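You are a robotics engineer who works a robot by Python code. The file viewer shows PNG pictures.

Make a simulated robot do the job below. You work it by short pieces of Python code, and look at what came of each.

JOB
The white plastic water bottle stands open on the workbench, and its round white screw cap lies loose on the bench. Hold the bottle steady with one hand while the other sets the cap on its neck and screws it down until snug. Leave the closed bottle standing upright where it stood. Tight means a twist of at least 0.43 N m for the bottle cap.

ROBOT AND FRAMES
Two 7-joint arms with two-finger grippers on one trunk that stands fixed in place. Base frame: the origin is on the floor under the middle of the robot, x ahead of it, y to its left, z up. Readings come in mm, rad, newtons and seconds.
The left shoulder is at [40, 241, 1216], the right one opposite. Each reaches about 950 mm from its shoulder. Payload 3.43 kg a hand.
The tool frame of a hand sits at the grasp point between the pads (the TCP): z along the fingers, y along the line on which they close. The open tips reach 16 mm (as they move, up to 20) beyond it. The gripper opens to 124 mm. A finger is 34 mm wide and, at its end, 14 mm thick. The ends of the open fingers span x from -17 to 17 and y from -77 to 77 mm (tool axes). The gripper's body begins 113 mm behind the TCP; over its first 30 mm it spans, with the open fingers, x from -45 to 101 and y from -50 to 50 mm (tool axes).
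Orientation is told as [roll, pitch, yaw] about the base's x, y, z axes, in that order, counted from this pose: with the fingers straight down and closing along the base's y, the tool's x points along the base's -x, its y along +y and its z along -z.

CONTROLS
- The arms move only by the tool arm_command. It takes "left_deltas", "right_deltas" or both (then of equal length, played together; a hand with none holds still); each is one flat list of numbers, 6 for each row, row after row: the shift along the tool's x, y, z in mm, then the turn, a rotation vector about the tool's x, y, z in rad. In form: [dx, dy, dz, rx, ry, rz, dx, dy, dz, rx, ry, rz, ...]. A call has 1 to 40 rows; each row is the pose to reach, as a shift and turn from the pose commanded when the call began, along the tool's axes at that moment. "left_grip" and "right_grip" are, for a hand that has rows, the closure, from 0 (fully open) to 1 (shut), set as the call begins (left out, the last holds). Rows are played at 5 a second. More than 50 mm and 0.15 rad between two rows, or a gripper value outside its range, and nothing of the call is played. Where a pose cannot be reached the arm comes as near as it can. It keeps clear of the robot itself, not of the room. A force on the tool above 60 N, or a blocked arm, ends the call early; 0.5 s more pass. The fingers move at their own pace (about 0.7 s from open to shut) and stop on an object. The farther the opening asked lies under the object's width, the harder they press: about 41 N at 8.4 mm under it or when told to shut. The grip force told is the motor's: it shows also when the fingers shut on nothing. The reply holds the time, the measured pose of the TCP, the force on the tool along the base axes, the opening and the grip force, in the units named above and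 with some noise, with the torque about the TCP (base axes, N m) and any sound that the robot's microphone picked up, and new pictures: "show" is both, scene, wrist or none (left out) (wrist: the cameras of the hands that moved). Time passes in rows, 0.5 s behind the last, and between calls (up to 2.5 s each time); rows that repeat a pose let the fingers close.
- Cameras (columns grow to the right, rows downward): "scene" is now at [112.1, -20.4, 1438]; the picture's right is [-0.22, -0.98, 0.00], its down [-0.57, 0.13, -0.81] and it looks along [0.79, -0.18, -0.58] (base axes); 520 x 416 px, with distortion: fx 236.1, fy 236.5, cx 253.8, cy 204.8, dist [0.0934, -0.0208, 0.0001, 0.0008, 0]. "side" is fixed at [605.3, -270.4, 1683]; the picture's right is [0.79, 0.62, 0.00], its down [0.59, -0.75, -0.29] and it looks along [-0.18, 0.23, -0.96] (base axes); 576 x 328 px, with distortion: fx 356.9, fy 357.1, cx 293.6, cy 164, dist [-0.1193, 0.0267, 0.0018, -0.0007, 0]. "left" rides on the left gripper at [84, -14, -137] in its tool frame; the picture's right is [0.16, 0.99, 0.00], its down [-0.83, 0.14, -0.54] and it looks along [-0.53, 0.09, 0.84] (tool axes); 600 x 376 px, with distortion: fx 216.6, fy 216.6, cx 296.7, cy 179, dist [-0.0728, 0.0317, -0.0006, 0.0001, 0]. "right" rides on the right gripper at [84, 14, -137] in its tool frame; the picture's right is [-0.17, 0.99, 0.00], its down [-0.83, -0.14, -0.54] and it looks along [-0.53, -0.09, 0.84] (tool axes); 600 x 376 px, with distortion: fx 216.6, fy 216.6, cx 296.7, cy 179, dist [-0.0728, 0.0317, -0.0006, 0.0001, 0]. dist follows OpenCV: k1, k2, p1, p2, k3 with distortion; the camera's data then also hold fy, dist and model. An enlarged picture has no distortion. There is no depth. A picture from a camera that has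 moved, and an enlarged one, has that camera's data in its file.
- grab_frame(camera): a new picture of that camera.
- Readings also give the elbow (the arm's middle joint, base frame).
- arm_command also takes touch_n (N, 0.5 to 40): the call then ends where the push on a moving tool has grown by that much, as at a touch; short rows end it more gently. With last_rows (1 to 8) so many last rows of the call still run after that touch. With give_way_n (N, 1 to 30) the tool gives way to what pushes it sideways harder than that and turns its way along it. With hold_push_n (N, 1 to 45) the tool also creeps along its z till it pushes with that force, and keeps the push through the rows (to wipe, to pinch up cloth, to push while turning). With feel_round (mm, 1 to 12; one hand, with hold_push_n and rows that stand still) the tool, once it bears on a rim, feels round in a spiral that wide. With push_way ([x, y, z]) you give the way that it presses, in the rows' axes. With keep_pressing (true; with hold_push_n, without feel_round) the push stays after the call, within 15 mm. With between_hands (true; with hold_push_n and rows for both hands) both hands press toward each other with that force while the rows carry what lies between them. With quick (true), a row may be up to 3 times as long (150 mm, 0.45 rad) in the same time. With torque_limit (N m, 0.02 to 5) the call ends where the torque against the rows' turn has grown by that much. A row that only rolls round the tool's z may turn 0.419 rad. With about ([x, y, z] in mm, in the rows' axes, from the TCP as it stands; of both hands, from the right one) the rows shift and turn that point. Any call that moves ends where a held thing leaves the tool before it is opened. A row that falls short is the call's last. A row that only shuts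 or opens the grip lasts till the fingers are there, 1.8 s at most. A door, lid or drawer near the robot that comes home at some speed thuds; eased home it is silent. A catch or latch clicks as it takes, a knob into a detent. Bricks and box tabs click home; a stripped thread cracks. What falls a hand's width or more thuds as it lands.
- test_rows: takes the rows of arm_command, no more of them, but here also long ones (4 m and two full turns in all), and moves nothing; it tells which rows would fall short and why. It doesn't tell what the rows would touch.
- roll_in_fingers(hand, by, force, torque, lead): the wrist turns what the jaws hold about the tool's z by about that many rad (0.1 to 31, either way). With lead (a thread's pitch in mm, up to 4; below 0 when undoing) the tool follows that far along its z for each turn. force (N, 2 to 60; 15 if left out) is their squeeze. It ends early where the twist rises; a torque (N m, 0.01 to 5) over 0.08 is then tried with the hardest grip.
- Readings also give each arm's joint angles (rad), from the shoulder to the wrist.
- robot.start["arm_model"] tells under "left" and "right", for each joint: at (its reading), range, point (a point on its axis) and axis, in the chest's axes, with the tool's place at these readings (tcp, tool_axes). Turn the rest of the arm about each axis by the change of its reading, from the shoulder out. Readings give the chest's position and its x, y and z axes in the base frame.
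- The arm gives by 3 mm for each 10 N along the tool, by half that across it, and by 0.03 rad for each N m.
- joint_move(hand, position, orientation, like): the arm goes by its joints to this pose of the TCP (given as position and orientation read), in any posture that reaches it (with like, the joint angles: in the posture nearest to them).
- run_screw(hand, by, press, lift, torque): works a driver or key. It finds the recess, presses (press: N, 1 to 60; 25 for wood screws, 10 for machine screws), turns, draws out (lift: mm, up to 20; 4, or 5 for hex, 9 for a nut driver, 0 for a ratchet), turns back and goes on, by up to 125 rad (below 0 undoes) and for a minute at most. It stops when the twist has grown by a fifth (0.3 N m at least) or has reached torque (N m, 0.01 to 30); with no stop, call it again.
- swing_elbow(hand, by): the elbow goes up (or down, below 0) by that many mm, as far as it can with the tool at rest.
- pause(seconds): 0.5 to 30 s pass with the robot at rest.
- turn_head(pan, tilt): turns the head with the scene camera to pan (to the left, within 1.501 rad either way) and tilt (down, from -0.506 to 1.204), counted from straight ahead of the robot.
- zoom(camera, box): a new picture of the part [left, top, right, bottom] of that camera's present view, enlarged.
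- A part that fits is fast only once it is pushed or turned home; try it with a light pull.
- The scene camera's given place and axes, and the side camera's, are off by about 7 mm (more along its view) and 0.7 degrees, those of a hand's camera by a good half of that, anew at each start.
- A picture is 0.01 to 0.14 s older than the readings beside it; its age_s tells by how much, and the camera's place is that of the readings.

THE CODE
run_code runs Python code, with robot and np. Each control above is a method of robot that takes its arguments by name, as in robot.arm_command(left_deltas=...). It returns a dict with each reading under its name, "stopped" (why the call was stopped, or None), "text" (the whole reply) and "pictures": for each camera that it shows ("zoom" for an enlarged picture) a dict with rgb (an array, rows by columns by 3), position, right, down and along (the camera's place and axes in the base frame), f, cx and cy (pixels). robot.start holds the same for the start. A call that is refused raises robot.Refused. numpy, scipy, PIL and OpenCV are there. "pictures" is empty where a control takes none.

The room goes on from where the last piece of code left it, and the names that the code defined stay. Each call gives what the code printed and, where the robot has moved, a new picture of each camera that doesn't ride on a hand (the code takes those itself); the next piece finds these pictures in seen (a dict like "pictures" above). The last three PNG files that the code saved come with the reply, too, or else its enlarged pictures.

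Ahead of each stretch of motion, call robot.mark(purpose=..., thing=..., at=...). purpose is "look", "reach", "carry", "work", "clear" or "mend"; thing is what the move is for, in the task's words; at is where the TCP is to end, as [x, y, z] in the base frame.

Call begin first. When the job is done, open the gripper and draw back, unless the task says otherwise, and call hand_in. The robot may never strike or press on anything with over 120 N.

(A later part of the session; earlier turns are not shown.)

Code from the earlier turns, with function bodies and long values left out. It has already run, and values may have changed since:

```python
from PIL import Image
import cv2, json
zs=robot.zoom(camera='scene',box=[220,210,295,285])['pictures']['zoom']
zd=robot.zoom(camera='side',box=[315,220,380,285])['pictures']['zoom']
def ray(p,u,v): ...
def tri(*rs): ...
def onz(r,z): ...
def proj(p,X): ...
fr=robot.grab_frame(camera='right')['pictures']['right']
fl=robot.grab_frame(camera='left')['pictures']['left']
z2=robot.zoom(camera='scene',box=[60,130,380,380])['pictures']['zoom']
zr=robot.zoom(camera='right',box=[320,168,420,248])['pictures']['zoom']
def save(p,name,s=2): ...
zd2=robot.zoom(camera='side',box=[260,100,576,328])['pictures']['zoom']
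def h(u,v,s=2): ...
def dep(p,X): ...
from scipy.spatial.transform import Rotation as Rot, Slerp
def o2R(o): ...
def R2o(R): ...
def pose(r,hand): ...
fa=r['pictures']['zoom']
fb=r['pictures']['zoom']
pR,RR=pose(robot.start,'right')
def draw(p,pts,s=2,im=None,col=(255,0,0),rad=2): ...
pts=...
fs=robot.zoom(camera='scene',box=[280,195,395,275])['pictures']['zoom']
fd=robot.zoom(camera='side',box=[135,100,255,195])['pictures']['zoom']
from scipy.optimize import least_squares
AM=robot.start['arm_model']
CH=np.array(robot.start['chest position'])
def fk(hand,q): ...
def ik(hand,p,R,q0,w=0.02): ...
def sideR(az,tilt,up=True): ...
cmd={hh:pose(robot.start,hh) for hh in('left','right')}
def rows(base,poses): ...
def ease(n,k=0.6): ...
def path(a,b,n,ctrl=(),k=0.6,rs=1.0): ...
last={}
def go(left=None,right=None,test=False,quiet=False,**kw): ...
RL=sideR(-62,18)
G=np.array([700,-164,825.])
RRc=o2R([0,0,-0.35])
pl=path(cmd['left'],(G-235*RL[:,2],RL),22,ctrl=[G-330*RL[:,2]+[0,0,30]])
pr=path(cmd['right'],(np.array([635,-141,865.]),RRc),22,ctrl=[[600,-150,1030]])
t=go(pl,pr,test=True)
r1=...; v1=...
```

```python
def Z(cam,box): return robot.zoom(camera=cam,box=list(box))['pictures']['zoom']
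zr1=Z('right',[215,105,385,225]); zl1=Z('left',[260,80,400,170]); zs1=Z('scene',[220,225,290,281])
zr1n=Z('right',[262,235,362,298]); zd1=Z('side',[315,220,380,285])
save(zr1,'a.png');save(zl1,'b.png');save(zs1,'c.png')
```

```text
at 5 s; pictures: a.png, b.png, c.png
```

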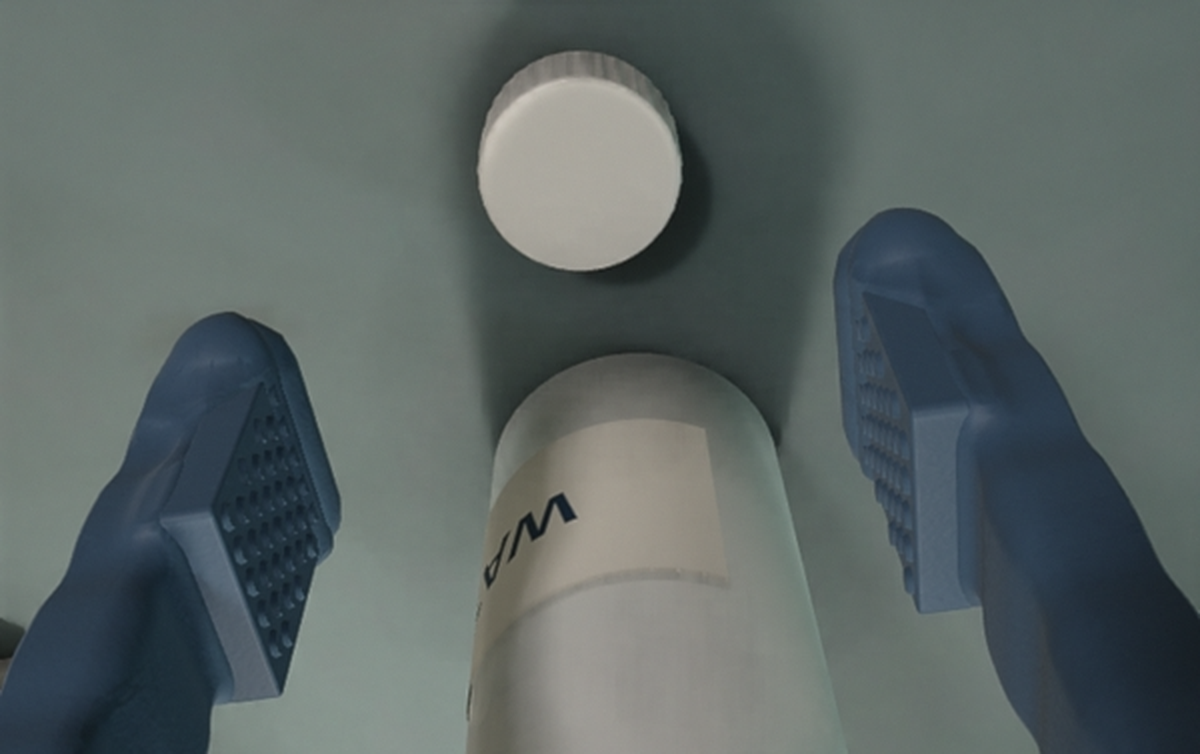

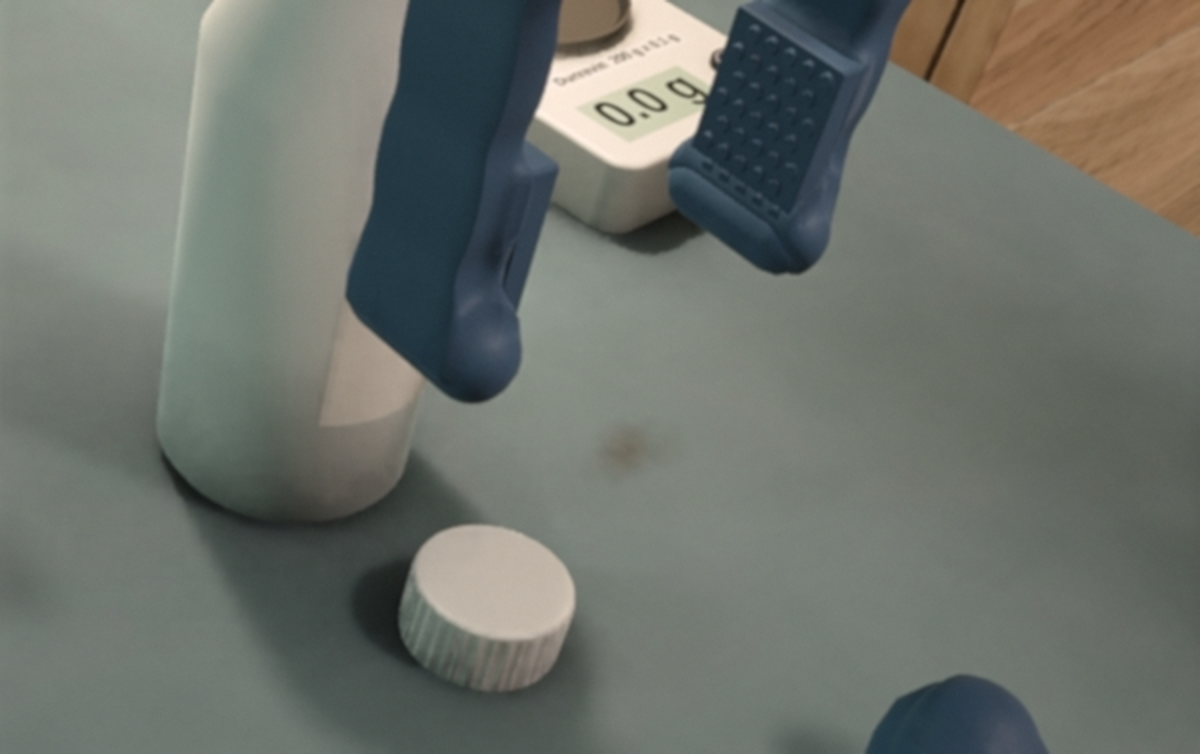

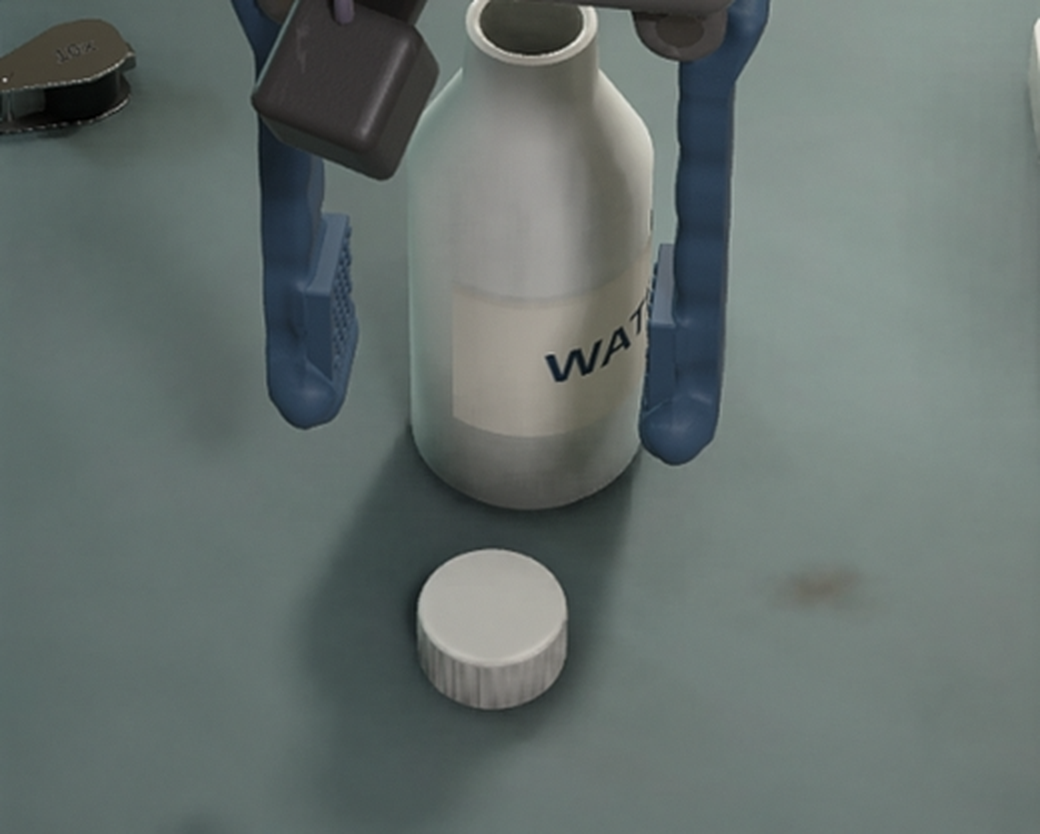

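```python
P0R=pose(robot.start,'right');P1R=pose(r1,'right')
OBS=[]
def ob(cam,p,name,u,v,fr_=None,s=2,sig=1.0): OBS.append((cam,p,name,np.array(h(u,v,s)),fr_,sig))
ob('scene',zs,'neck',500,180);ob('side',zd,'neck',337.5,195,s=1);ob('right',zr,'neck',625.5,625)
ob('right',v1['right'],'neck',624,549,sig=.7)
ob('scene',zs,'cap',470.5,623);ob('side',zd,'cap',221.5,85.5,s=1);ob('right',zr,'cap',532,134)
ob('right',zr1,'cap',580,173);ob('left',zl1,'cap',493,581);ob('scene',zs1,'cap',492,607)
ob('scene',zs,'stain',716,608,sig=2);ob('side',zd,'stain',126,211,s=1,sig=2);ob('right',zr,'stain',252,192,sig=2);ob('left',zl1,'stain',624,449,sig=2)
ob('right',zr1,'labB',706,428);ob('left',zl1,'labB',319,426);ob('scene',zs1,'labB',453,416)
ob('right',zr1,'labT',730,586);ob('scene',zs1,'labT',453,283)
for cam,p,d in(('right',zr1,{'s-':(222,365),'s+':(908,265),'n-':(212,512),'f-':(281,694),'n+':(912,408),'f+':(918,611)}),
               ('left',zl1,{'s+':(473,355),'s-':(795,237),'n-':(842,76),'f-':(739,8),'n+':(558,167)}),
               ('scene',zs1,{'s+':(305,393),'s-':(676,428),'n+':(332,291),'f+':(349,215),'n-':(652,322),'f-':(660,245)})):
    for k,uv in d.items(): ob(cam,p,'F1'+k,*uv,fr_=P1R,sig=1.5 if k[0]=='s' else 1)
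for cam,p,d in(('right',fa,{'s-':(523,180),'n-':(558,350),'f-':(676,592)}),('right',fb,{'s+':(580,945-754),'n+':(533,1130-754),'f+':(515,1405-754)}),
               ('scene',fs,{'s+':(117,650),'s-':(886,656),'n+':(214,541),'n-':(852,545),'f-':(801,450)}),
               ('side',fd,{'s+':(860,232),'s-':(408,554)})):
    for k,uv in d.items(): ob(cam,p,'F0'+k,*uv,fr_=P0R,sig=2 if k[0]=='s' else 1)
ob('scene',z2,'corner',979,616);ob('side',zd2,'corner',46,456);ob('right',fr,'corner',465,287);ob('left',v1['left'],'corner',897,272)
ob('scene',z2,'tw',416,386);ob('side',zd2,'tw',660,318);ob('left',v1['left'],'tw',284,361);ob('right',v1['right'],'tw',1012,332)
CAMS=['scene','side','left','right']
def corr(p,c):
    B=np.stack([p['right'],p['down'],p['along']],1)
    B2=B@Rot.from_rotvec(c[3:]).as_matrix()
    q=dict(p);q['position']=np.array(p['position'])+B@c[:3];q['right'],q['down'],q['along']=B2.T
    return q
def BA(verbose=True):
    names=[];init=[]
    for cam,p,nm,uv,f_,sg in OBS:
        key=nm if f_ is None else nm[:2]+('s' if nm[2]=='s' else 'p')
        if key not in names:
            names.append(key)
            init.append(tri(*[ray(o[1],*o[3]) for o in OBS if o[2]==nm])[0] if f_ is None else np.array([12,50,0.]))
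    def unpack(x): return {c:x[6*i:6*i+6] for i,c in enumerate(CAMS)},{n_:x[24+3*i:27+3*i] for i,n_ in enumerate(names)}
    def res(x):
        Cc,X=unpack(x);out=[]
        for cam,p,nm,uv,f_,sg in OBS:
            if f_ is None: W=X[nm]
            else:
                l=X[nm[:2]+('s' if nm[2]=='s' else 'p')]*[-1 if nm[2]=='f' else 1,1 if nm[3]=='+' else -1,1]
                W=f_[0]+f_[1]@l
            s_=np.hypot(sg,0 if (cam in('scene','side') and f_ is None) or (cam=='right' and f_ is not None) else 0.0015*p['f'])
            out+=list((proj(corr(p,Cc[cam]),W)[0]-uv)/s_)
        for c in CAMS:
            k=1 if c in('scene','side') else .55
            out+=list(Cc[c]/(k*np.array([4,4,7,.008,.008,.008])))
        return np.array(out)
    s=least_squares(res,np.r_[np.zeros(24),np.concatenate(init)],x_scale='jac',loss='soft_l1')
    Cc,X=unpack(s.x);sd_=np.sqrt(np.diag(np.linalg.inv(s.jac.T@s.jac)));Cs,Xs=unpack(sd_)
    if verbose:
        for c in CAMS: print(c,Cc[c],Cs[c])
        for n_ in names: print(n_,X[n_],Xs[n_])
        rr=s.fun[:2*len(OBS)].reshape(-1,2)
        print('rms',np.sqrt((rr**2).mean()),[(o[0],o[2],e.round(1)) for o,e in zip(OBS,rr) if np.abs(e).max()>2])
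    return Cc,X
Cc,X=BA()
```

```text
scene [-3.702  8.514 -5.039 -0.005  0.01  -0.001] [2.8   2.663 3.655 0.002 0.003 0.003]
side [ -3.789 -14.691 -35.845  -0.004   0.001   0.002] [4.005 5.65  5.886 0.006 0.005 0.004]
left [-4.539  0.477 -3.645 -0.001  0.002 -0.002] [1.521 1.829 3.249 0.004 0.004 0.004]
right [ 0.544  0.884  6.27   0.006 -0.001 -0.003] [0.418 1.5   2.741 0.002 0.002 0.002]
neck [ 702.093 -163.248  895.129] [1.374 0.647 3.07 ]
cap [ 635.402 -139.485  773.517] [0.86  0.558 3.057]
stain [ 636.08  -221.269  758.283] [1.227 1.116 3.316]
labB [ 683.125 -140.529  787.969] [0.963 0.593 3.092]
labT [ 686.855 -141.594  829.722] [3.402 1.089 5.043]
F1s [12.283 41.207 12.4  ] [0.571 0.544 2.849]
F1p [ 12.352  34.826 -20.143] [0.259 0.397 2.774]
F0s [ 7.988 74.078 12.247] [1.153 0.982 3.399]
F0p [ 12.405  56.958 -23.912] [0.184 0.616 2.781]
corner [ 410.579 -414.34   758.889] [1.928 2.378 4.264]
tw [807.517  70.494 760.507] [2.927 1.837 3.883]
rms 2.0849831148692886 [('right', 'F1n+', array([2.3, 2.1])), ('right', 'F1f+', array([2.7, 0.9])), ('right', 'F0s-', array([0.2, 2.5])), ('right', 'F0n-', array([-14.2,   1.1])), ('right', 'F0f-', array([-13.5,  -0.4])), ('right', 'F0f+', array([-2.3,  0. ])), ('scene', 'F0s+', array([-3.7,  1.1])), ('side', 'F0s+', array([-0.6, -2. ])), ('side', 'corner', array([3.8, 0.3]))]
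at 5 s; pictures: none, as the robot has not moved
```

```python
def camB(p): return np.stack([p['right'],p['down'],p['along']],1)
for nm,p,P in(('fr',fr,P0R),('fa',fa,P0R),('fb',fb,P0R),('zr',zr,P0R),('v1',v1['right'],P1R),('zr1',zr1,P1R),('zr1n',zr1n,P1R)):
    print(nm,p['position'],P[1].T@(p['position']-P[0]),(P[1].T@camB(p)).T.ravel(),p['f'],p['cx'],p['cy'])
for nm,p,P in(('fl',fl,pose(robot.start,'left')),('v1',v1['left'],pose(r1,'left')),('zl1',zl1,pose(r1,'left'))):
    print(nm,p['position'],P[1].T@(p['position']-P[0]),(P[1].T@camB(p)).T.ravel())
print(fk('right',r1['right_joint angles'])[0],fk('left',r1['left_joint angles'])[0],cmd)
print(robot.grab_frame(camera='right')['text'])
```

```text
fr [ 276.  -183.4 1256.8] [  83.936   15.598 -136.869] [-0.165  0.986  0.001 -0.831 -0.139 -0.539 -0.532 -0.09   0.842] 216.6 296.7 179.0
fa [ 276.  -183.4 1256.8] [  83.936   15.598 -136.869] [-0.165  0.986  0.001 -0.831 -0.139 -0.539 -0.532 -0.09   0.842] 880.2 660.9 120.8
fb [ 276.  -183.4 1256.8] [  83.936   15.598 -136.869] [-0.165  0.986  0.001 -0.831 -0.139 -0.539 -0.532 -0.09   0.842] 879.4 -108.9 238.1
zr [ 276.  -183.4 1256.8] [  83.936   15.598 -136.869] [-0.165  0.986  0.001 -0.831 -0.139 -0.539 -0.532 -0.09   0.842] 992.7 -43.7 51.3
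v1 [ 561.9  -98.3 1000.6] [  84.839   13.728 -135.96 ] [-0.164  0.987  0.    -0.831 -0.138 -0.539 -0.531 -0.089  0.843] 216.6 296.7 179.0
zr1 [ 561.9  -98.3 1000.6] [  84.839   13.728 -135.96 ] [-0.164  0.987  0.    -0.831 -0.138 -0.539 -0.531 -0.089  0.843] 668.8 289.4 232.3
zr1n [ 561.9  -98.3 1000.6] [  84.839   13.728 -135.96 ] [-0.164  0.987  0.    -0.831 -0.138 -0.539 -0.531 -0.089  0.843] 1238.9 209.8 -322.2
fl [ 319.7  104.4 1235.5] [  83.354  -13.86  -136.973] [ 0.165  0.986 -0.001 -0.83   0.138 -0.54  -0.533  0.09   0.841]
v1 [ 558.   132.7 1018.7] [  84.857  -13.452 -136.724] [ 0.167  0.986  0.004 -0.83   0.143 -0.539 -0.532  0.087  0.843]
zl1 [ 558.   132.7 1018.7] [  84.857  -13.452 -136.724] [ 0.167  0.986  0.004 -0.83   0.143 -0.539 -0.532  0.087  0.843]
[ 636.616 -141.834  863.691] [595.151  33.908 896.374] {'left': (array([595.074,  33.337, 897.619]), array([[ 0.145, -0.883,  0.446],
       [-0.273, -0.469, -0.84 ],
       [ 0.951,  0.   , -0.309]])), 'right': (array([ 635., -141.,  865.]), array([[-0.939,  0.343,  0.   ],
       [ 0.343,  0.939,  0.   ],
       [ 0.   ,  0.   , -1.   ]]))}
taken
at 5 s; pictures: none, as the robot has not moved
```

```python
def orth(M):
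    U,_,V=np.linalg.svd(M);return U@V
MNT={'right':(np.array([84.2,14.1,-136.7]),orth(np.array([[-0.165,0.986,0],[-0.831,-0.139,-0.539],[-0.532,-0.089,0.842]]).T)),
     'left':(np.array([84.2,-14.1,-136.7]),orth(np.array([[0.165,0.986,0],[-0.831,0.139,-0.539],[-0.532,0.089,0.842]]).T))}
def toolpose(p,hand):
    R=orth(camB(p))@MNT[hand][1].T
    return np.array(p['position'])-R@MNT[hand][0],R
Q0,Q1=toolpose(fr,'right'),toolpose(zr1,'right');print(Q0[0],R2o(Q0[1]),Q1[0],R2o(Q1[1]),toolpose(zl1,'left')[0])
OBS=[(a,b,c_,d,(None if e is None else Q0 if c_[1]=='0' else Q1),f_) for a,b,c_,d,e,f_ in OBS]
Cc,X=BA()
```

```text
[ 354.815 -216.077 1120.068] [ 0.001  0.    -0.228] [ 635.718 -140.247  863.609] [-0.001  0.004 -0.348] [594.175  33.865 896.641]
scene [-2.942  9.132 -0.363 -0.006  0.009 -0.001] [2.649 2.575 3.307 0.002 0.003 0.003]
side [ -5.582 -18.549 -33.802  -0.007   0.004   0.003] [4.83  7.039 5.832 0.008 0.005 0.005]
left [-3.503  0.046 -3.456 -0.001  0.001 -0.002] [1.4   1.788 3.189 0.004 0.004 0.004]
right [ 0.312  0.935  6.098  0.007  0.001 -0.002] [0.3   1.462 2.614 0.002 0.002 0.001]
neck [ 700.708 -162.559  896.175] [1.414 0.667 3.015]
cap [ 634.672 -138.93   775.222] [0.787 0.544 2.985]
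stain [ 635.337 -220.289  759.878] [1.202 1.111 3.251]
labB [ 682.197 -140.012  789.46 ] [0.933 0.589 3.028]
labT [ 686.585 -141.31   830.105] [3.352 1.065 4.961]
F1s [12.017 41.081 10.919] [0.522 0.427 2.776]
F1p [ 12.27   34.567 -21.701] [0.216 0.331 2.699]
F0s [ 9.591 72.299  9.76 ] [1.537 1.273 3.859]
F0p [ 12.438  56.106 -23.623] [0.157 0.537 2.707]
corner [ 411.224 -411.617  760.863] [1.916 2.315 4.266]
tw [806.051  69.954 762.353] [2.916 1.896 3.836]
rms 0.8781014252328099 [('right', 'F0s-', array([3.4, 2.4])), ('scene', 'F0s+', array([-2.2,  0.9])), ('side', 'corner', array([4.5, 0.3])), ('side', 'tw', array([-2.3,  0.2]))]
at 5 s; pictures: none, as the robot has not moved
```

```python
pr=path(cmd['right'],(np.array([634.6,-139.3,791.]),RRc),6)
r=go(right=pr,show='wrist');r2=r;v2=r['pictures']
zr2=Z('right',[215,115,385,235]); zl2=Z('left',[265,105,375,180]); zs2=Z('scene',[220,235,290,291])
save(zr2,'a.png');save(zl2,'b.png');save(zs2,'c.png')
print(toolpose(zr2,'right')[0])
```

```text
t: 7.0
left_position: [594.6, 34.1, 896.2]
left_orientation: [0.003, 1.26, 2.059]
left_force: [1.3, 0.1, -0.4]
left_torque: [-0.02, 0.0, -0.03]
left_opening: 99.1
left_gripper_force: 0.0
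left_joint angles: [0.878, 0.782, -1.302, 1.705, -1.271, 0.264, -0.984]
left_elbow: [261.1, 477.5, 1041.4]
right_position: [635.0, -137.4, 791.8]
right_orientation: [-0.001, 0.003, -0.349]
right_force: [0.7, 0.5, 0.2]
right_torque: [-0.02, 0.02, 0.0]
right_opening: 64.6
right_gripper_force: 0.0
right_joint angles: [1.237, 0.351, -1.487, 1.087, -2.339, 1.677, -2.555]
right_elbow: [375.7, -341.1, 1099.7]
right joints allow a turn about the tool's z of: [5.76, -0.524]
chest position: [1.0, -0.4, 1214.8]
chest axes: [[1.0, 0.0, 0.0], [0.0, 1.0, 0.0], [0.0, 0.0, 1.0]]
head pan, tilt: [-0.218, 0.625]
[ 634.166 -140.294  791.211]
at 7 s; pictures: scene, side, a.png, b.png, c.png
```

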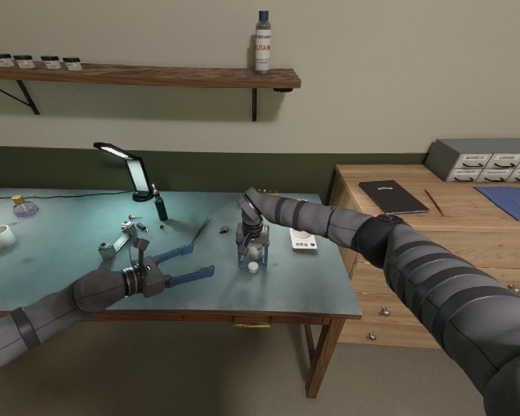

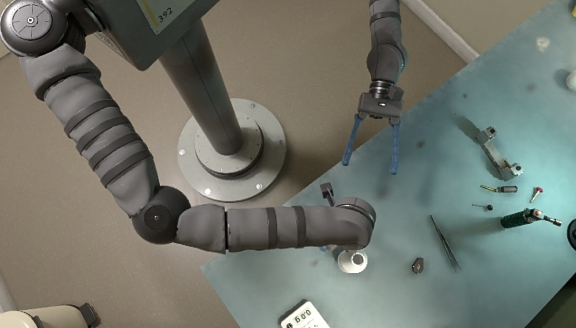

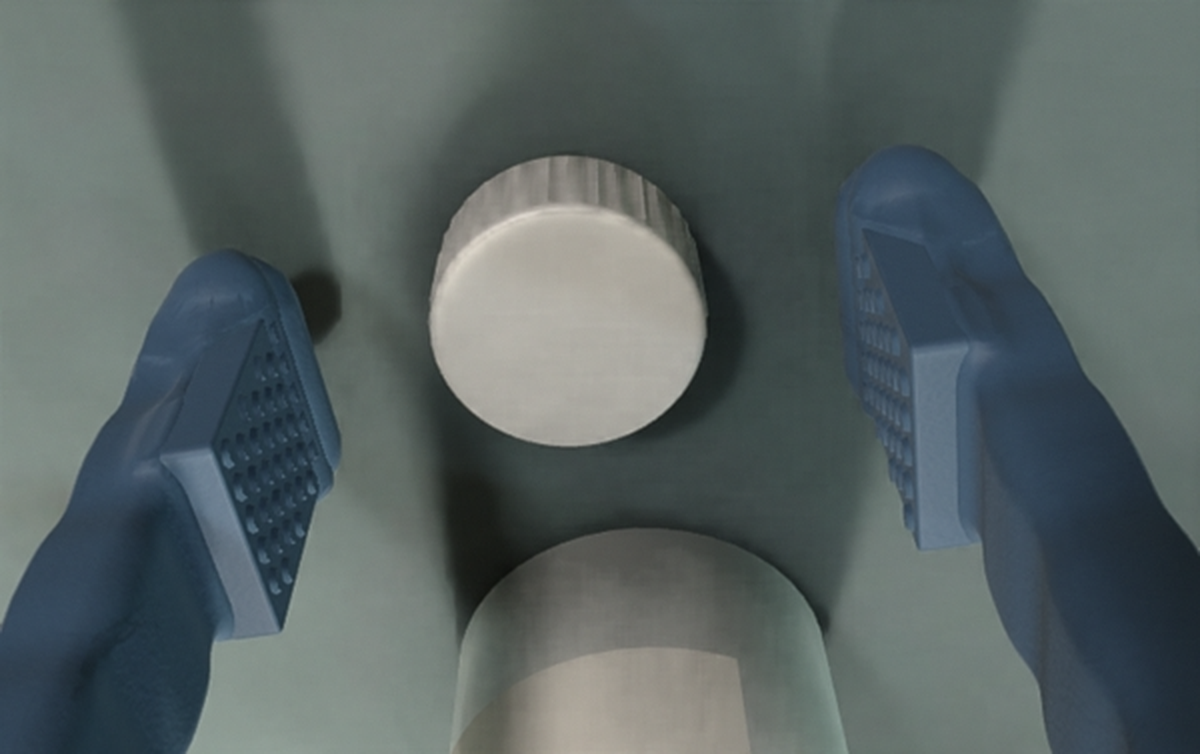

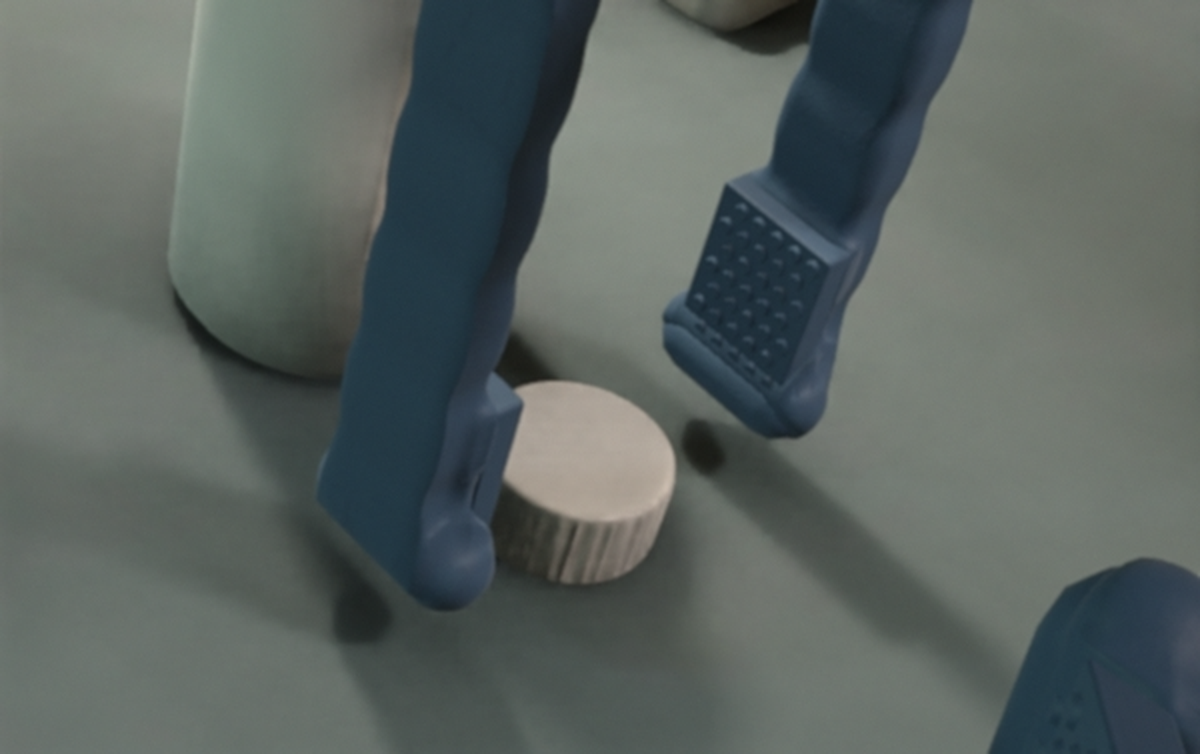

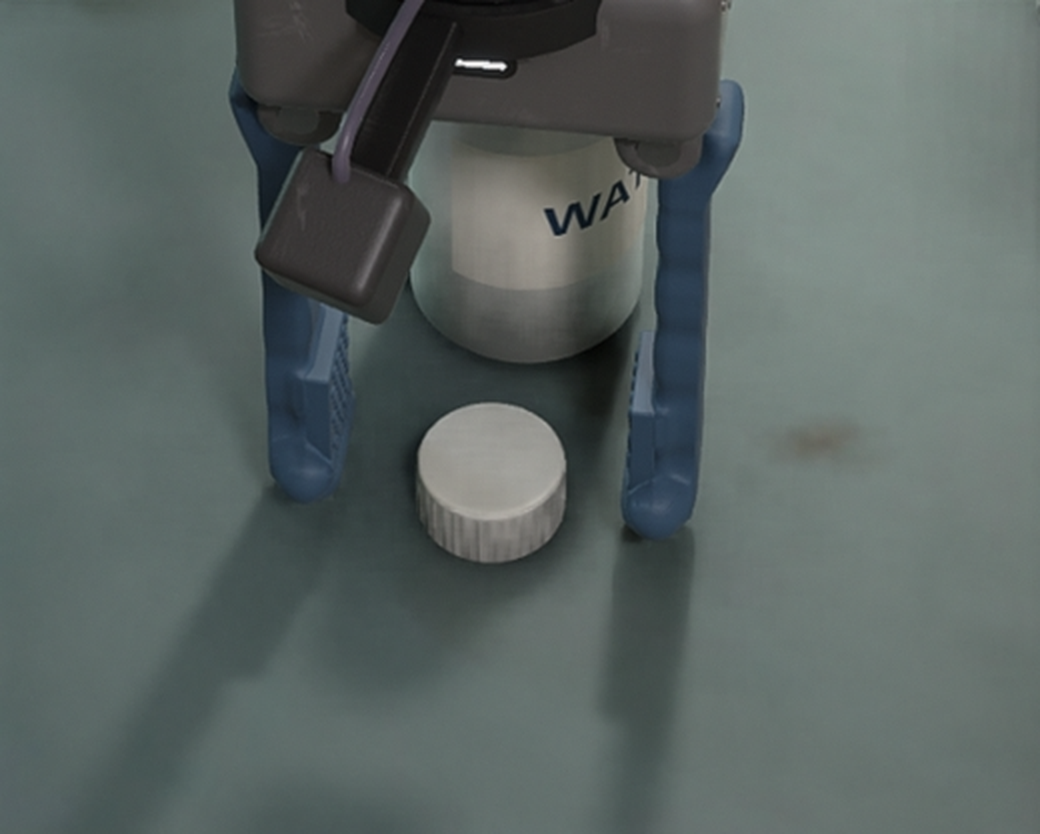

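```python
Q2=toolpose(zr2,'right')
ob('right',zr2,'cap',568.5,326);ob('left',zl2,'cap',577,450);ob('scene',zs2,'cap',491,461)
ob('right',zr2,'labB',738,658);ob('scene',zs2,'labB',452,269)
for cam,p,d in(('left',zl2,{'s+':(446,561),'s-':(795,402),'n-':(832,264),'f-':(727,183),'n+':(523,404)}),
               ('scene',zs2,{'s+':(303,469),'s-':(657,504),'n+':(328,381),'n-':(635,413),'f-':(640,333)})):
    for k,uv in d.items(): ob(cam,p,'F1'+k,*uv,fr_=Q2,sig=1.5 if k[0]=='s' else 1)
Cc,X=BA()
print('cap in tool',Q2[1].T@(X['cap']-Q2[0]))
def circ(c,rad,n=36,R=np.eye(3)):
    a=np.linspace(0,2*np.pi,n,endpoint=False);return np.array(c)+(np.stack([np.cos(a),np.sin(a),0*a],1)*rad)@R.T
cp=X['cap'];nk=X['neck']
pts=np.vstack([circ(cp,17.5),circ(cp-[0,0,16],17.5),circ([nk[0],nk[1],cp[2]-16],29.3)])
for nm,cam,p in(('a','right',zr2),('b','left',zl2),('c','left',zl1)):
    Image.fromarray(draw(corr(p,Cc[cam]),pts)).save(nm+'.png')
```

```text
scene [-2.928 10.741  1.019 -0.003  0.01  -0.006] [2.764 2.74  3.226 0.002 0.003 0.004]
side [ -2.966 -17.869 -34.145  -0.007  -0.      0.002] [3.857 7.225 5.651 0.008 0.004 0.005]
left [-2.891 -2.017  1.815  0.001  0.006 -0.005] [1.959 2.207 2.647 0.004 0.006 0.004]
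right [ 0.547  1.17   6.385  0.005 -0.    -0.002] [0.288 1.63  2.76  0.002 0.002 0.001]
neck [ 700.859 -163.073  896.747] [1.259 0.645 3.258]
cap [ 634.225 -140.176  777.459] [0.603 0.538 3.186]
stain [ 634.912 -221.343  762.482] [1.121 1.079 3.464]
labB [ 680.711 -140.965  792.54 ] [0.851 0.614 3.26 ]
labT [ 687.034 -142.01   830.586] [3.335 1.093 5.036]
F1s [12.198 40.591  9.127] [0.493 0.365 3.063]
F1p [ 12.205  34.334 -22.527] [0.206 0.319 3.003]
F0s [ 9.298 71.93   9.113] [1.595 1.333 4.14 ]
F0p [ 12.362  55.717 -24.43 ] [0.153 0.52  3.008]
corner [ 412.354 -412.267  764.079] [1.966 2.372 4.655]
tw [801.89   66.232 766.159] [3.065 1.848 4.207]
rms 1.0638064709092312 [('right', 'cap', array([-2.2,  0.8])), ('right', 'labB', array([-2.5,  0.1])), ('right', 'F0s-', array([3.9, 2.2])), ('scene', 'F0s+', array([-2.2,  0.5])), ('side', 'F0s+', array([-1.9, -2.3])), ('side', 'F0s-', array([-0.2, -2.6])), ('side', 'corner', array([4.8, 0.3])), ('side', 'tw', array([-3.7,  0. ])), ('right', 'cap', array([ 2.8, -0.3])), ('right', 'labB', array([ 2.6, -1.1]))]
cap in tool [-0.079  0.135 13.751]
at 7 s; pictures: a.png, b.png, c.png
```

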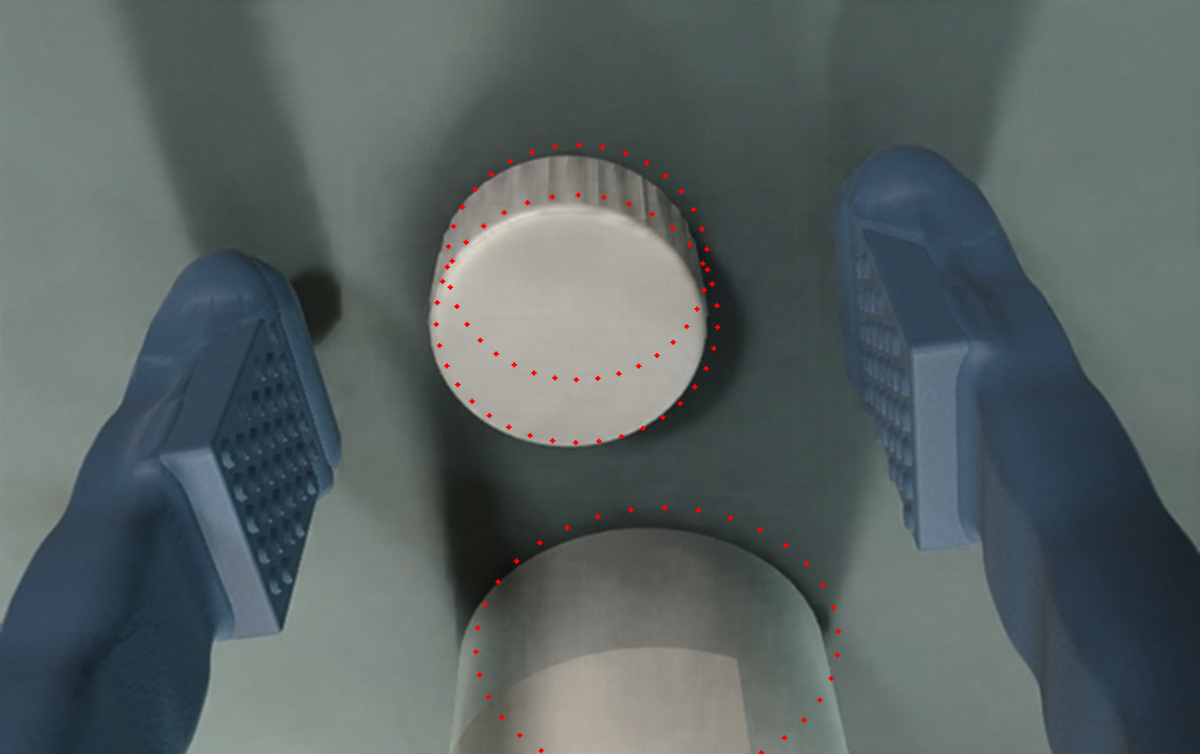

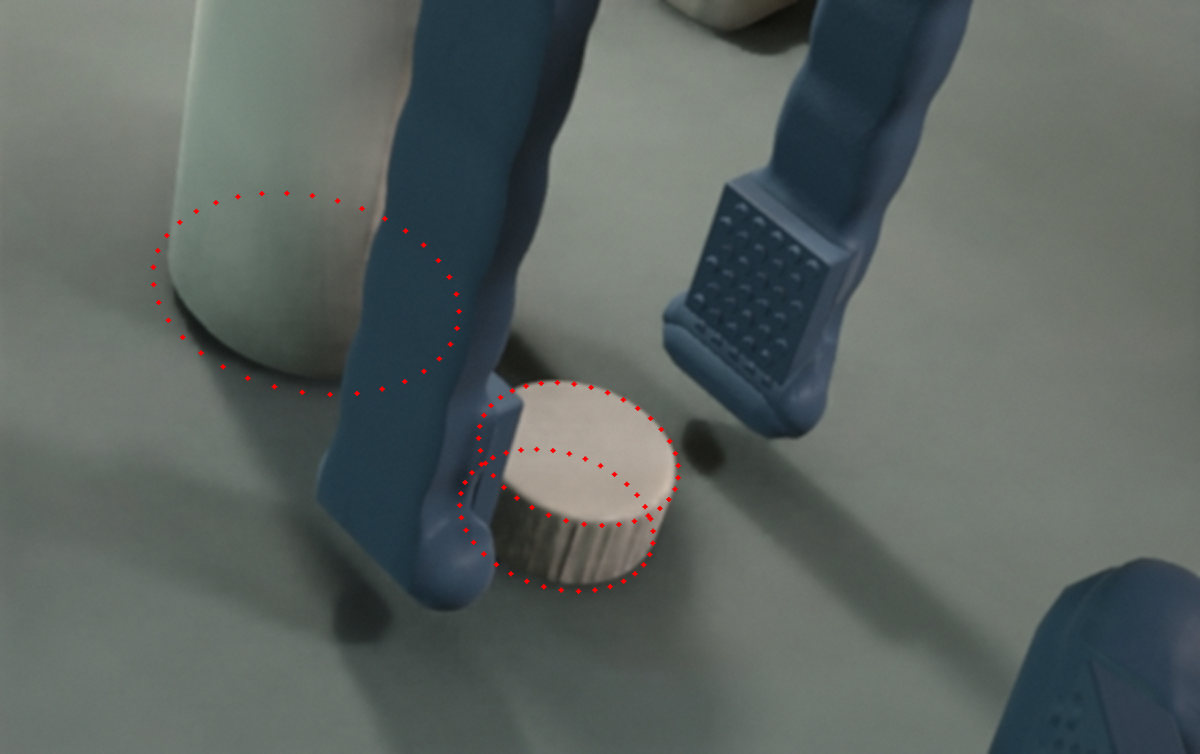

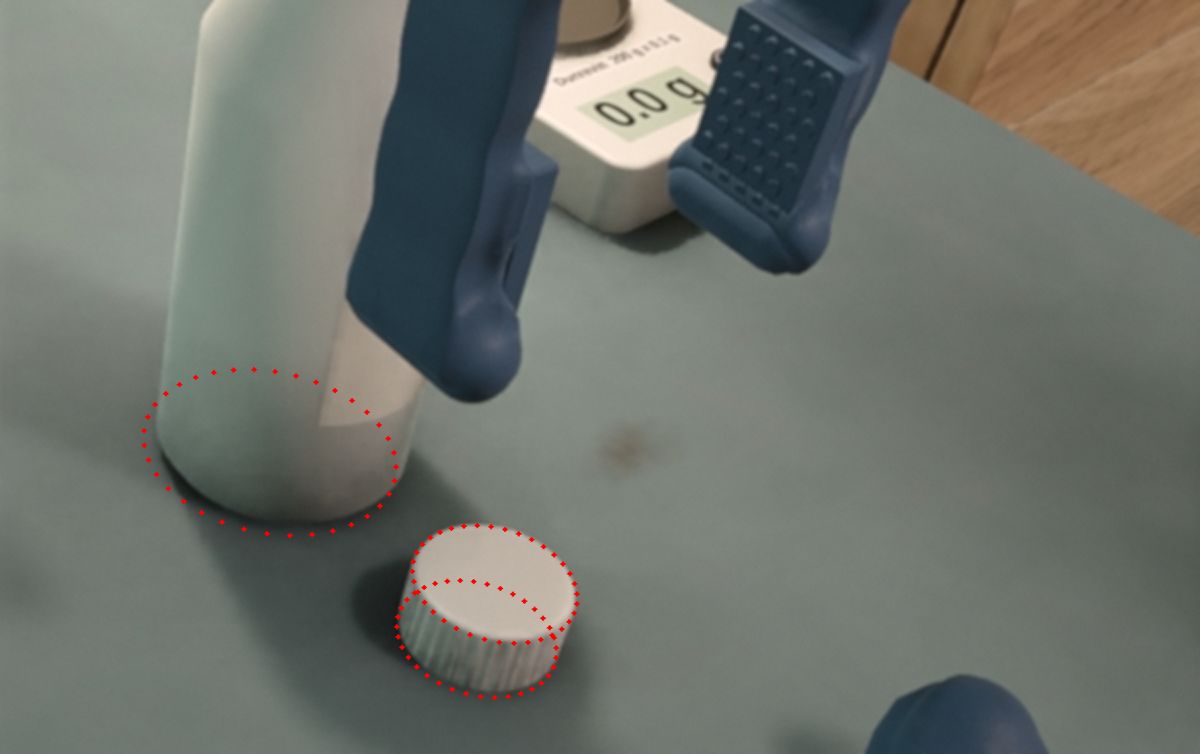

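```python
STOPS={'R0':Q0,'R1':Q1,'R2':Q2,'L1':toolpose(zl1,'left')}
PST={}
for st,ps in(('R0',[fr,fa,fb,zr]),('R1',[v1['right'],zr1,zr1n]),('R2',[zr2]),('L1',[v1['left'],zl1,zl2])):
    for p in ps: PST[id(p)]=st
OBS=[(a,b,c_,d,(None if e is None else e if isinstance(e,str) else {id(Q0):'R0',id(Q1):'R1',id(Q2):'R2'}[id(e)]),f_) for a,b,c_,d,e,f_ in OBS]
OBS=[o for o in OBS if not(o[0]=='side' and o[2] in('corner','tw'))]
def key(nm,f_): return nm if (f_ is None or nm[0]=='H') else nm[:2]+('s' if nm[2]=='s' else 'p')
def camof(cam,p,Cc,T):
    if cam in MNT:
        t,R=T[PST[id(p)]];p=dict(p);p['position']=t+R@MNT[cam][0];p['right'],p['down'],p['along']=(R@MNT[cam][1]).T
    return corr(p,Cc[cam])
def BA2(extra=None):
    names=[];init=[]
    for cam,p,nm,uv,f_,sg in OBS:
        k=key(nm,f_)
        if k not in names:
            names.append(k);init.append(X[k] if k in X else tri(*[ray(o[1],*o[3]) for o in OBS if o[2]==nm])[0] if f_ is None else np.array([10,30,0.]))
    S=list(STOPS);n0=24+6*len(S)
    def unpack(x):
        return ({c:x[6*i:6*i+6] for i,c in enumerate(CAMS)},{n_:x[n0+3*i:n0+3+3*i] for i,n_ in enumerate(names)},
          {s:(STOPS[s][0]+x[24+6*i:27+6*i],Rot.from_rotvec(x[27+6*i:30+6*i]).as_matrix()@STOPS[s][1]) for i,s in enumerate(S)})
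    def res(x):
        Cc,X,T=unpack(x);out=[];cache={}
        for cam,p,nm,uv,f_,sg in OBS:
            if f_ is None: W=X[nm]
            else:
                l=X[nm] if nm[0]=='H' else X[key(nm,f_)]*[-1 if nm[2]=='f' else 1,1 if nm[3]=='+' else -1,1]
                W=T[f_][0]+T[f_][1]@l
            if id(p) not in cache: cache[id(p)]=camof(cam,p,Cc,T)
            out+=list((proj(cache[id(p)],W)[0]-uv)/sg)
        for c in CAMS:
            k=1 if c in('scene','side') else .55
            out+=list(Cc[c]/(k*np.array([5,5,14,.008,.008,.008])))
        out+=list(x[24:n0]/np.tile([.7,.7,.7,.002,.002,.002],len(S)))
        out+=[(X['F0s'][2]-8.5)/1.,(X['F1s'][2]-11.5)/1.5]
        if extra: out+=extra(X,T)
        return np.array(out)
    s=least_squares(res,np.r_[np.zeros(n0),np.concatenate(init)],x_scale='jac')
    s=least_squares(res,s.x,x_scale='jac',loss='soft_l1',f_scale=1.5)
    Cc,X_,T=unpack(s.x);sd_=np.sqrt(np.diag(np.linalg.inv(s.jac.T@s.jac)));Cs,Xs,_=unpack(sd_)
    for c in CAMS: print(c,Cc[c])
    for n_ in names: print(n_,X_[n_],Xs[n_])
    for s_ in S: print(s_,T[s_][0],R2o(T[s_][1]))
    rr=s.fun[:2*len(OBS)].reshape(-1,2)
    print('rms',np.sqrt((rr**2).mean()),[(o[0],o[2],e.round(1)) for o,e in zip(OBS,rr) if np.abs(e).max()>2])
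    return Cc,X_,T
Cc,X,T=BA2()
print('cap in tool',T['R2'][1].T@(X['cap']-T['R2'][0]))
cp=X['cap'];nk=X['neck']
pts=np.vstack([circ(cp,17.2),circ(cp-[0,0,15],17.2),circ([nk[0],nk[1],cp[2]-12],29)])
for nm,cam,p in(('a','right',zr2),('b','left',zl2)):
    Image.fromarray(draw(camof(cam,p,Cc,T),pts)).save(nm+'.png')
```

```text
scene [-0.53  10.811  2.756 -0.005  0.007 -0.003]
side [ -6.337 -20.284 -38.707  -0.008   0.005   0.009]
left [-2.415 -0.976  1.805  0.001  0.002 -0.003]
right [ 0.14   0.332  7.862  0.006  0.003 -0.002]
neck [ 701.16  -163.229  894.791] [1.256 0.823 1.549]
cap [ 634.576 -139.57   774.896] [0.631 0.799 1.315]
stain [ 635.227 -220.973  759.987] [1.104 1.147 1.816]
labB [ 681.269 -140.337  790.19 ] [0.795 0.837 1.388]
labT [ 686.427 -141.923  829.475] [2.714 1.118 3.498]
F1s [11.769 40.771 11.402] [0.314 0.26  1.086]
F1p [ 12.131  34.341 -20.626] [0.13  0.192 1.1  ]
F0s [10.669 71.197  8.452] [0.723 0.719 0.894]
F0p [ 12.331  55.739 -22.638] [0.121 0.346 1.105]
corner [ 413.932 -412.39   759.516] [1.788 2.508 3.042]
tw [801.111  66.499 765.15 ] [2.465 1.693 2.576]
R0 [ 355.003 -216.697 1119.917] [-0.     0.001 -0.228]
R1 [ 635.553 -140.754  863.9  ] [-0.001  0.004 -0.348]
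R2 [ 634.206 -138.468  791.09 ] [ 0.     0.004 -0.35 ]
L1 [594.324  33.887 896.647] [0.007 1.259 2.065]
rms 0.8268595316736326 [('left', 'cap', array([0.9, 2.1])), ('side', 'stain', array([2.2, 0.1])), ('right', 'F0s-', array([1.5, 2.1])), ('side', 'F0s+', array([-3.7, -0.4]))]
cap in tool [-0.79  -0.91  16.191]
at 7 s; pictures: a.png, b.png
```

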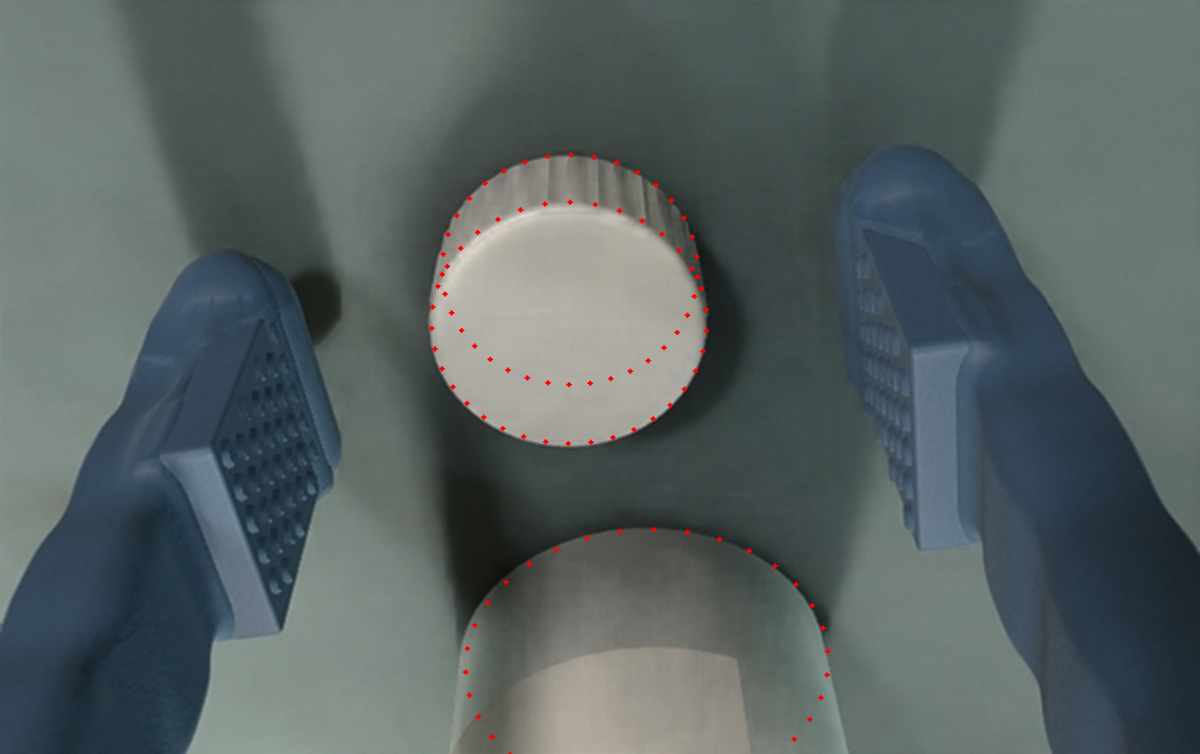

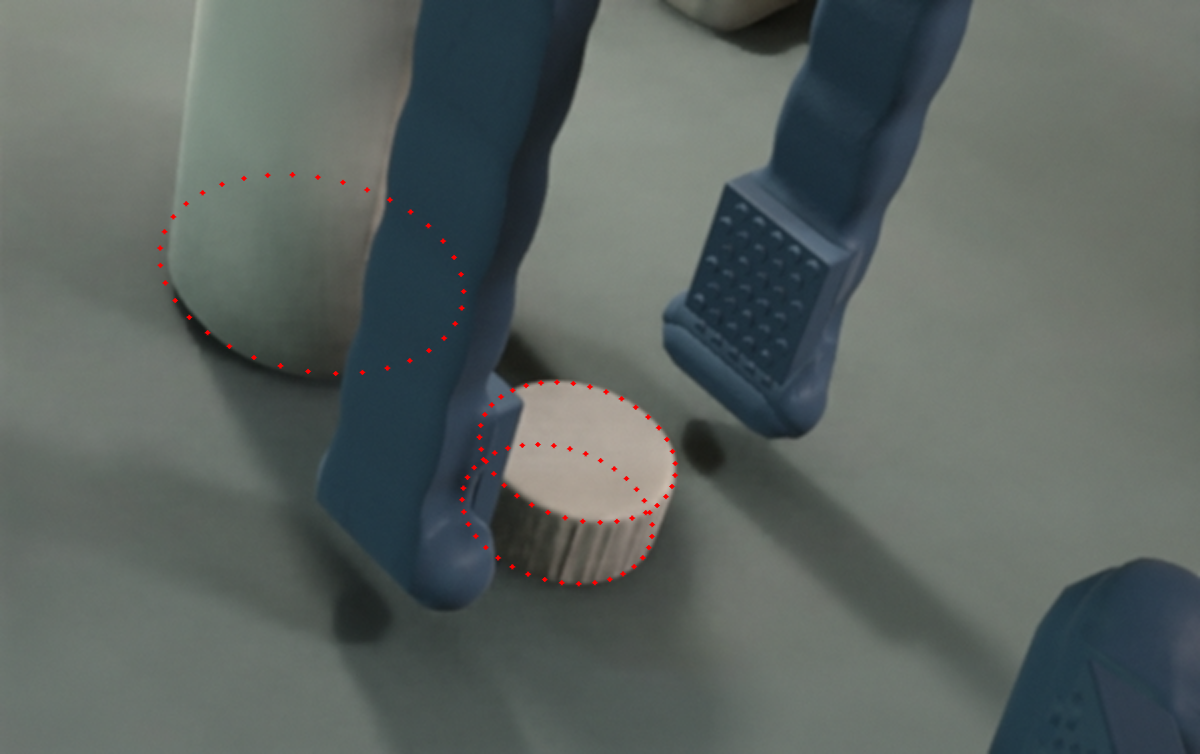

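```python
tgt=cmd['right'][0]+RRc@np.array([-0.8,-0.9,9.5])
r=go(right=path(cmd['right'],(tgt,RRc),2),quiet=True)
print(r['right_position'],r['right_force'],r['stopped'])
if not r['stopped'] and abs(r['right_force'][2])<3:
    r=go(right=[cmd['right']],right_grip=0.81)
zr3=Z('right',[215,115,385,235]); zl3=Z('left',[265,105,375,180]); zs3=Z('scene',[220,235,290,291])
save(zr3,'a.png');save(zl3,'b.png');save(zs3,'c.png')
```

```text
[634.7, -140.3, 782.5] [0.4, -0.2, 0.4] None
t: 8.9
left_position: [594.6, 34.0, 896.2]
left_orientation: [0.003, 1.26, 2.059]
left_force: [-0.5, -0.4, 0.6]
left_mean force: [-0.13, -0.15, 0.04]
left_torque: [0.0, -0.04, -0.03]
left_opening: 99.1
left_gripper_force: 0.0
left_joint angles: [0.878, 0.782, -1.302, 1.705, -1.271, 0.264, -0.984]
left_elbow: [261.1, 477.5, 1041.4]
right_position: [634.8, -140.3, 782.2]
right_orientation: [0.001, 0.003, -0.349]
right_force: [-0.8, 0.1, 0.2]
right_mean force: [0.11, -0.09, -0.23]
right_torque: [-0.02, -0.01, -0.02]
right_opening: 34.3
right_gripper_force: 40.1
right_joint angles: [1.223, 0.347, -1.489, 1.073, -2.339, 1.658, -2.555]
right_elbow: [374.9, -337.2, 1098.0]
right joints allow a turn about the tool's z of: [5.76, -0.524]
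chest position: [1.0, -0.4, 1214.8]
chest axes: [[1.0, 0.0, 0.0], [0.0, 1.0, 0.0], [0.0, 0.0, 1.0]]
head pan, tilt: [-0.218, 0.625]
at 9 s; pictures: scene, side, a.png, b.png, c.png
```

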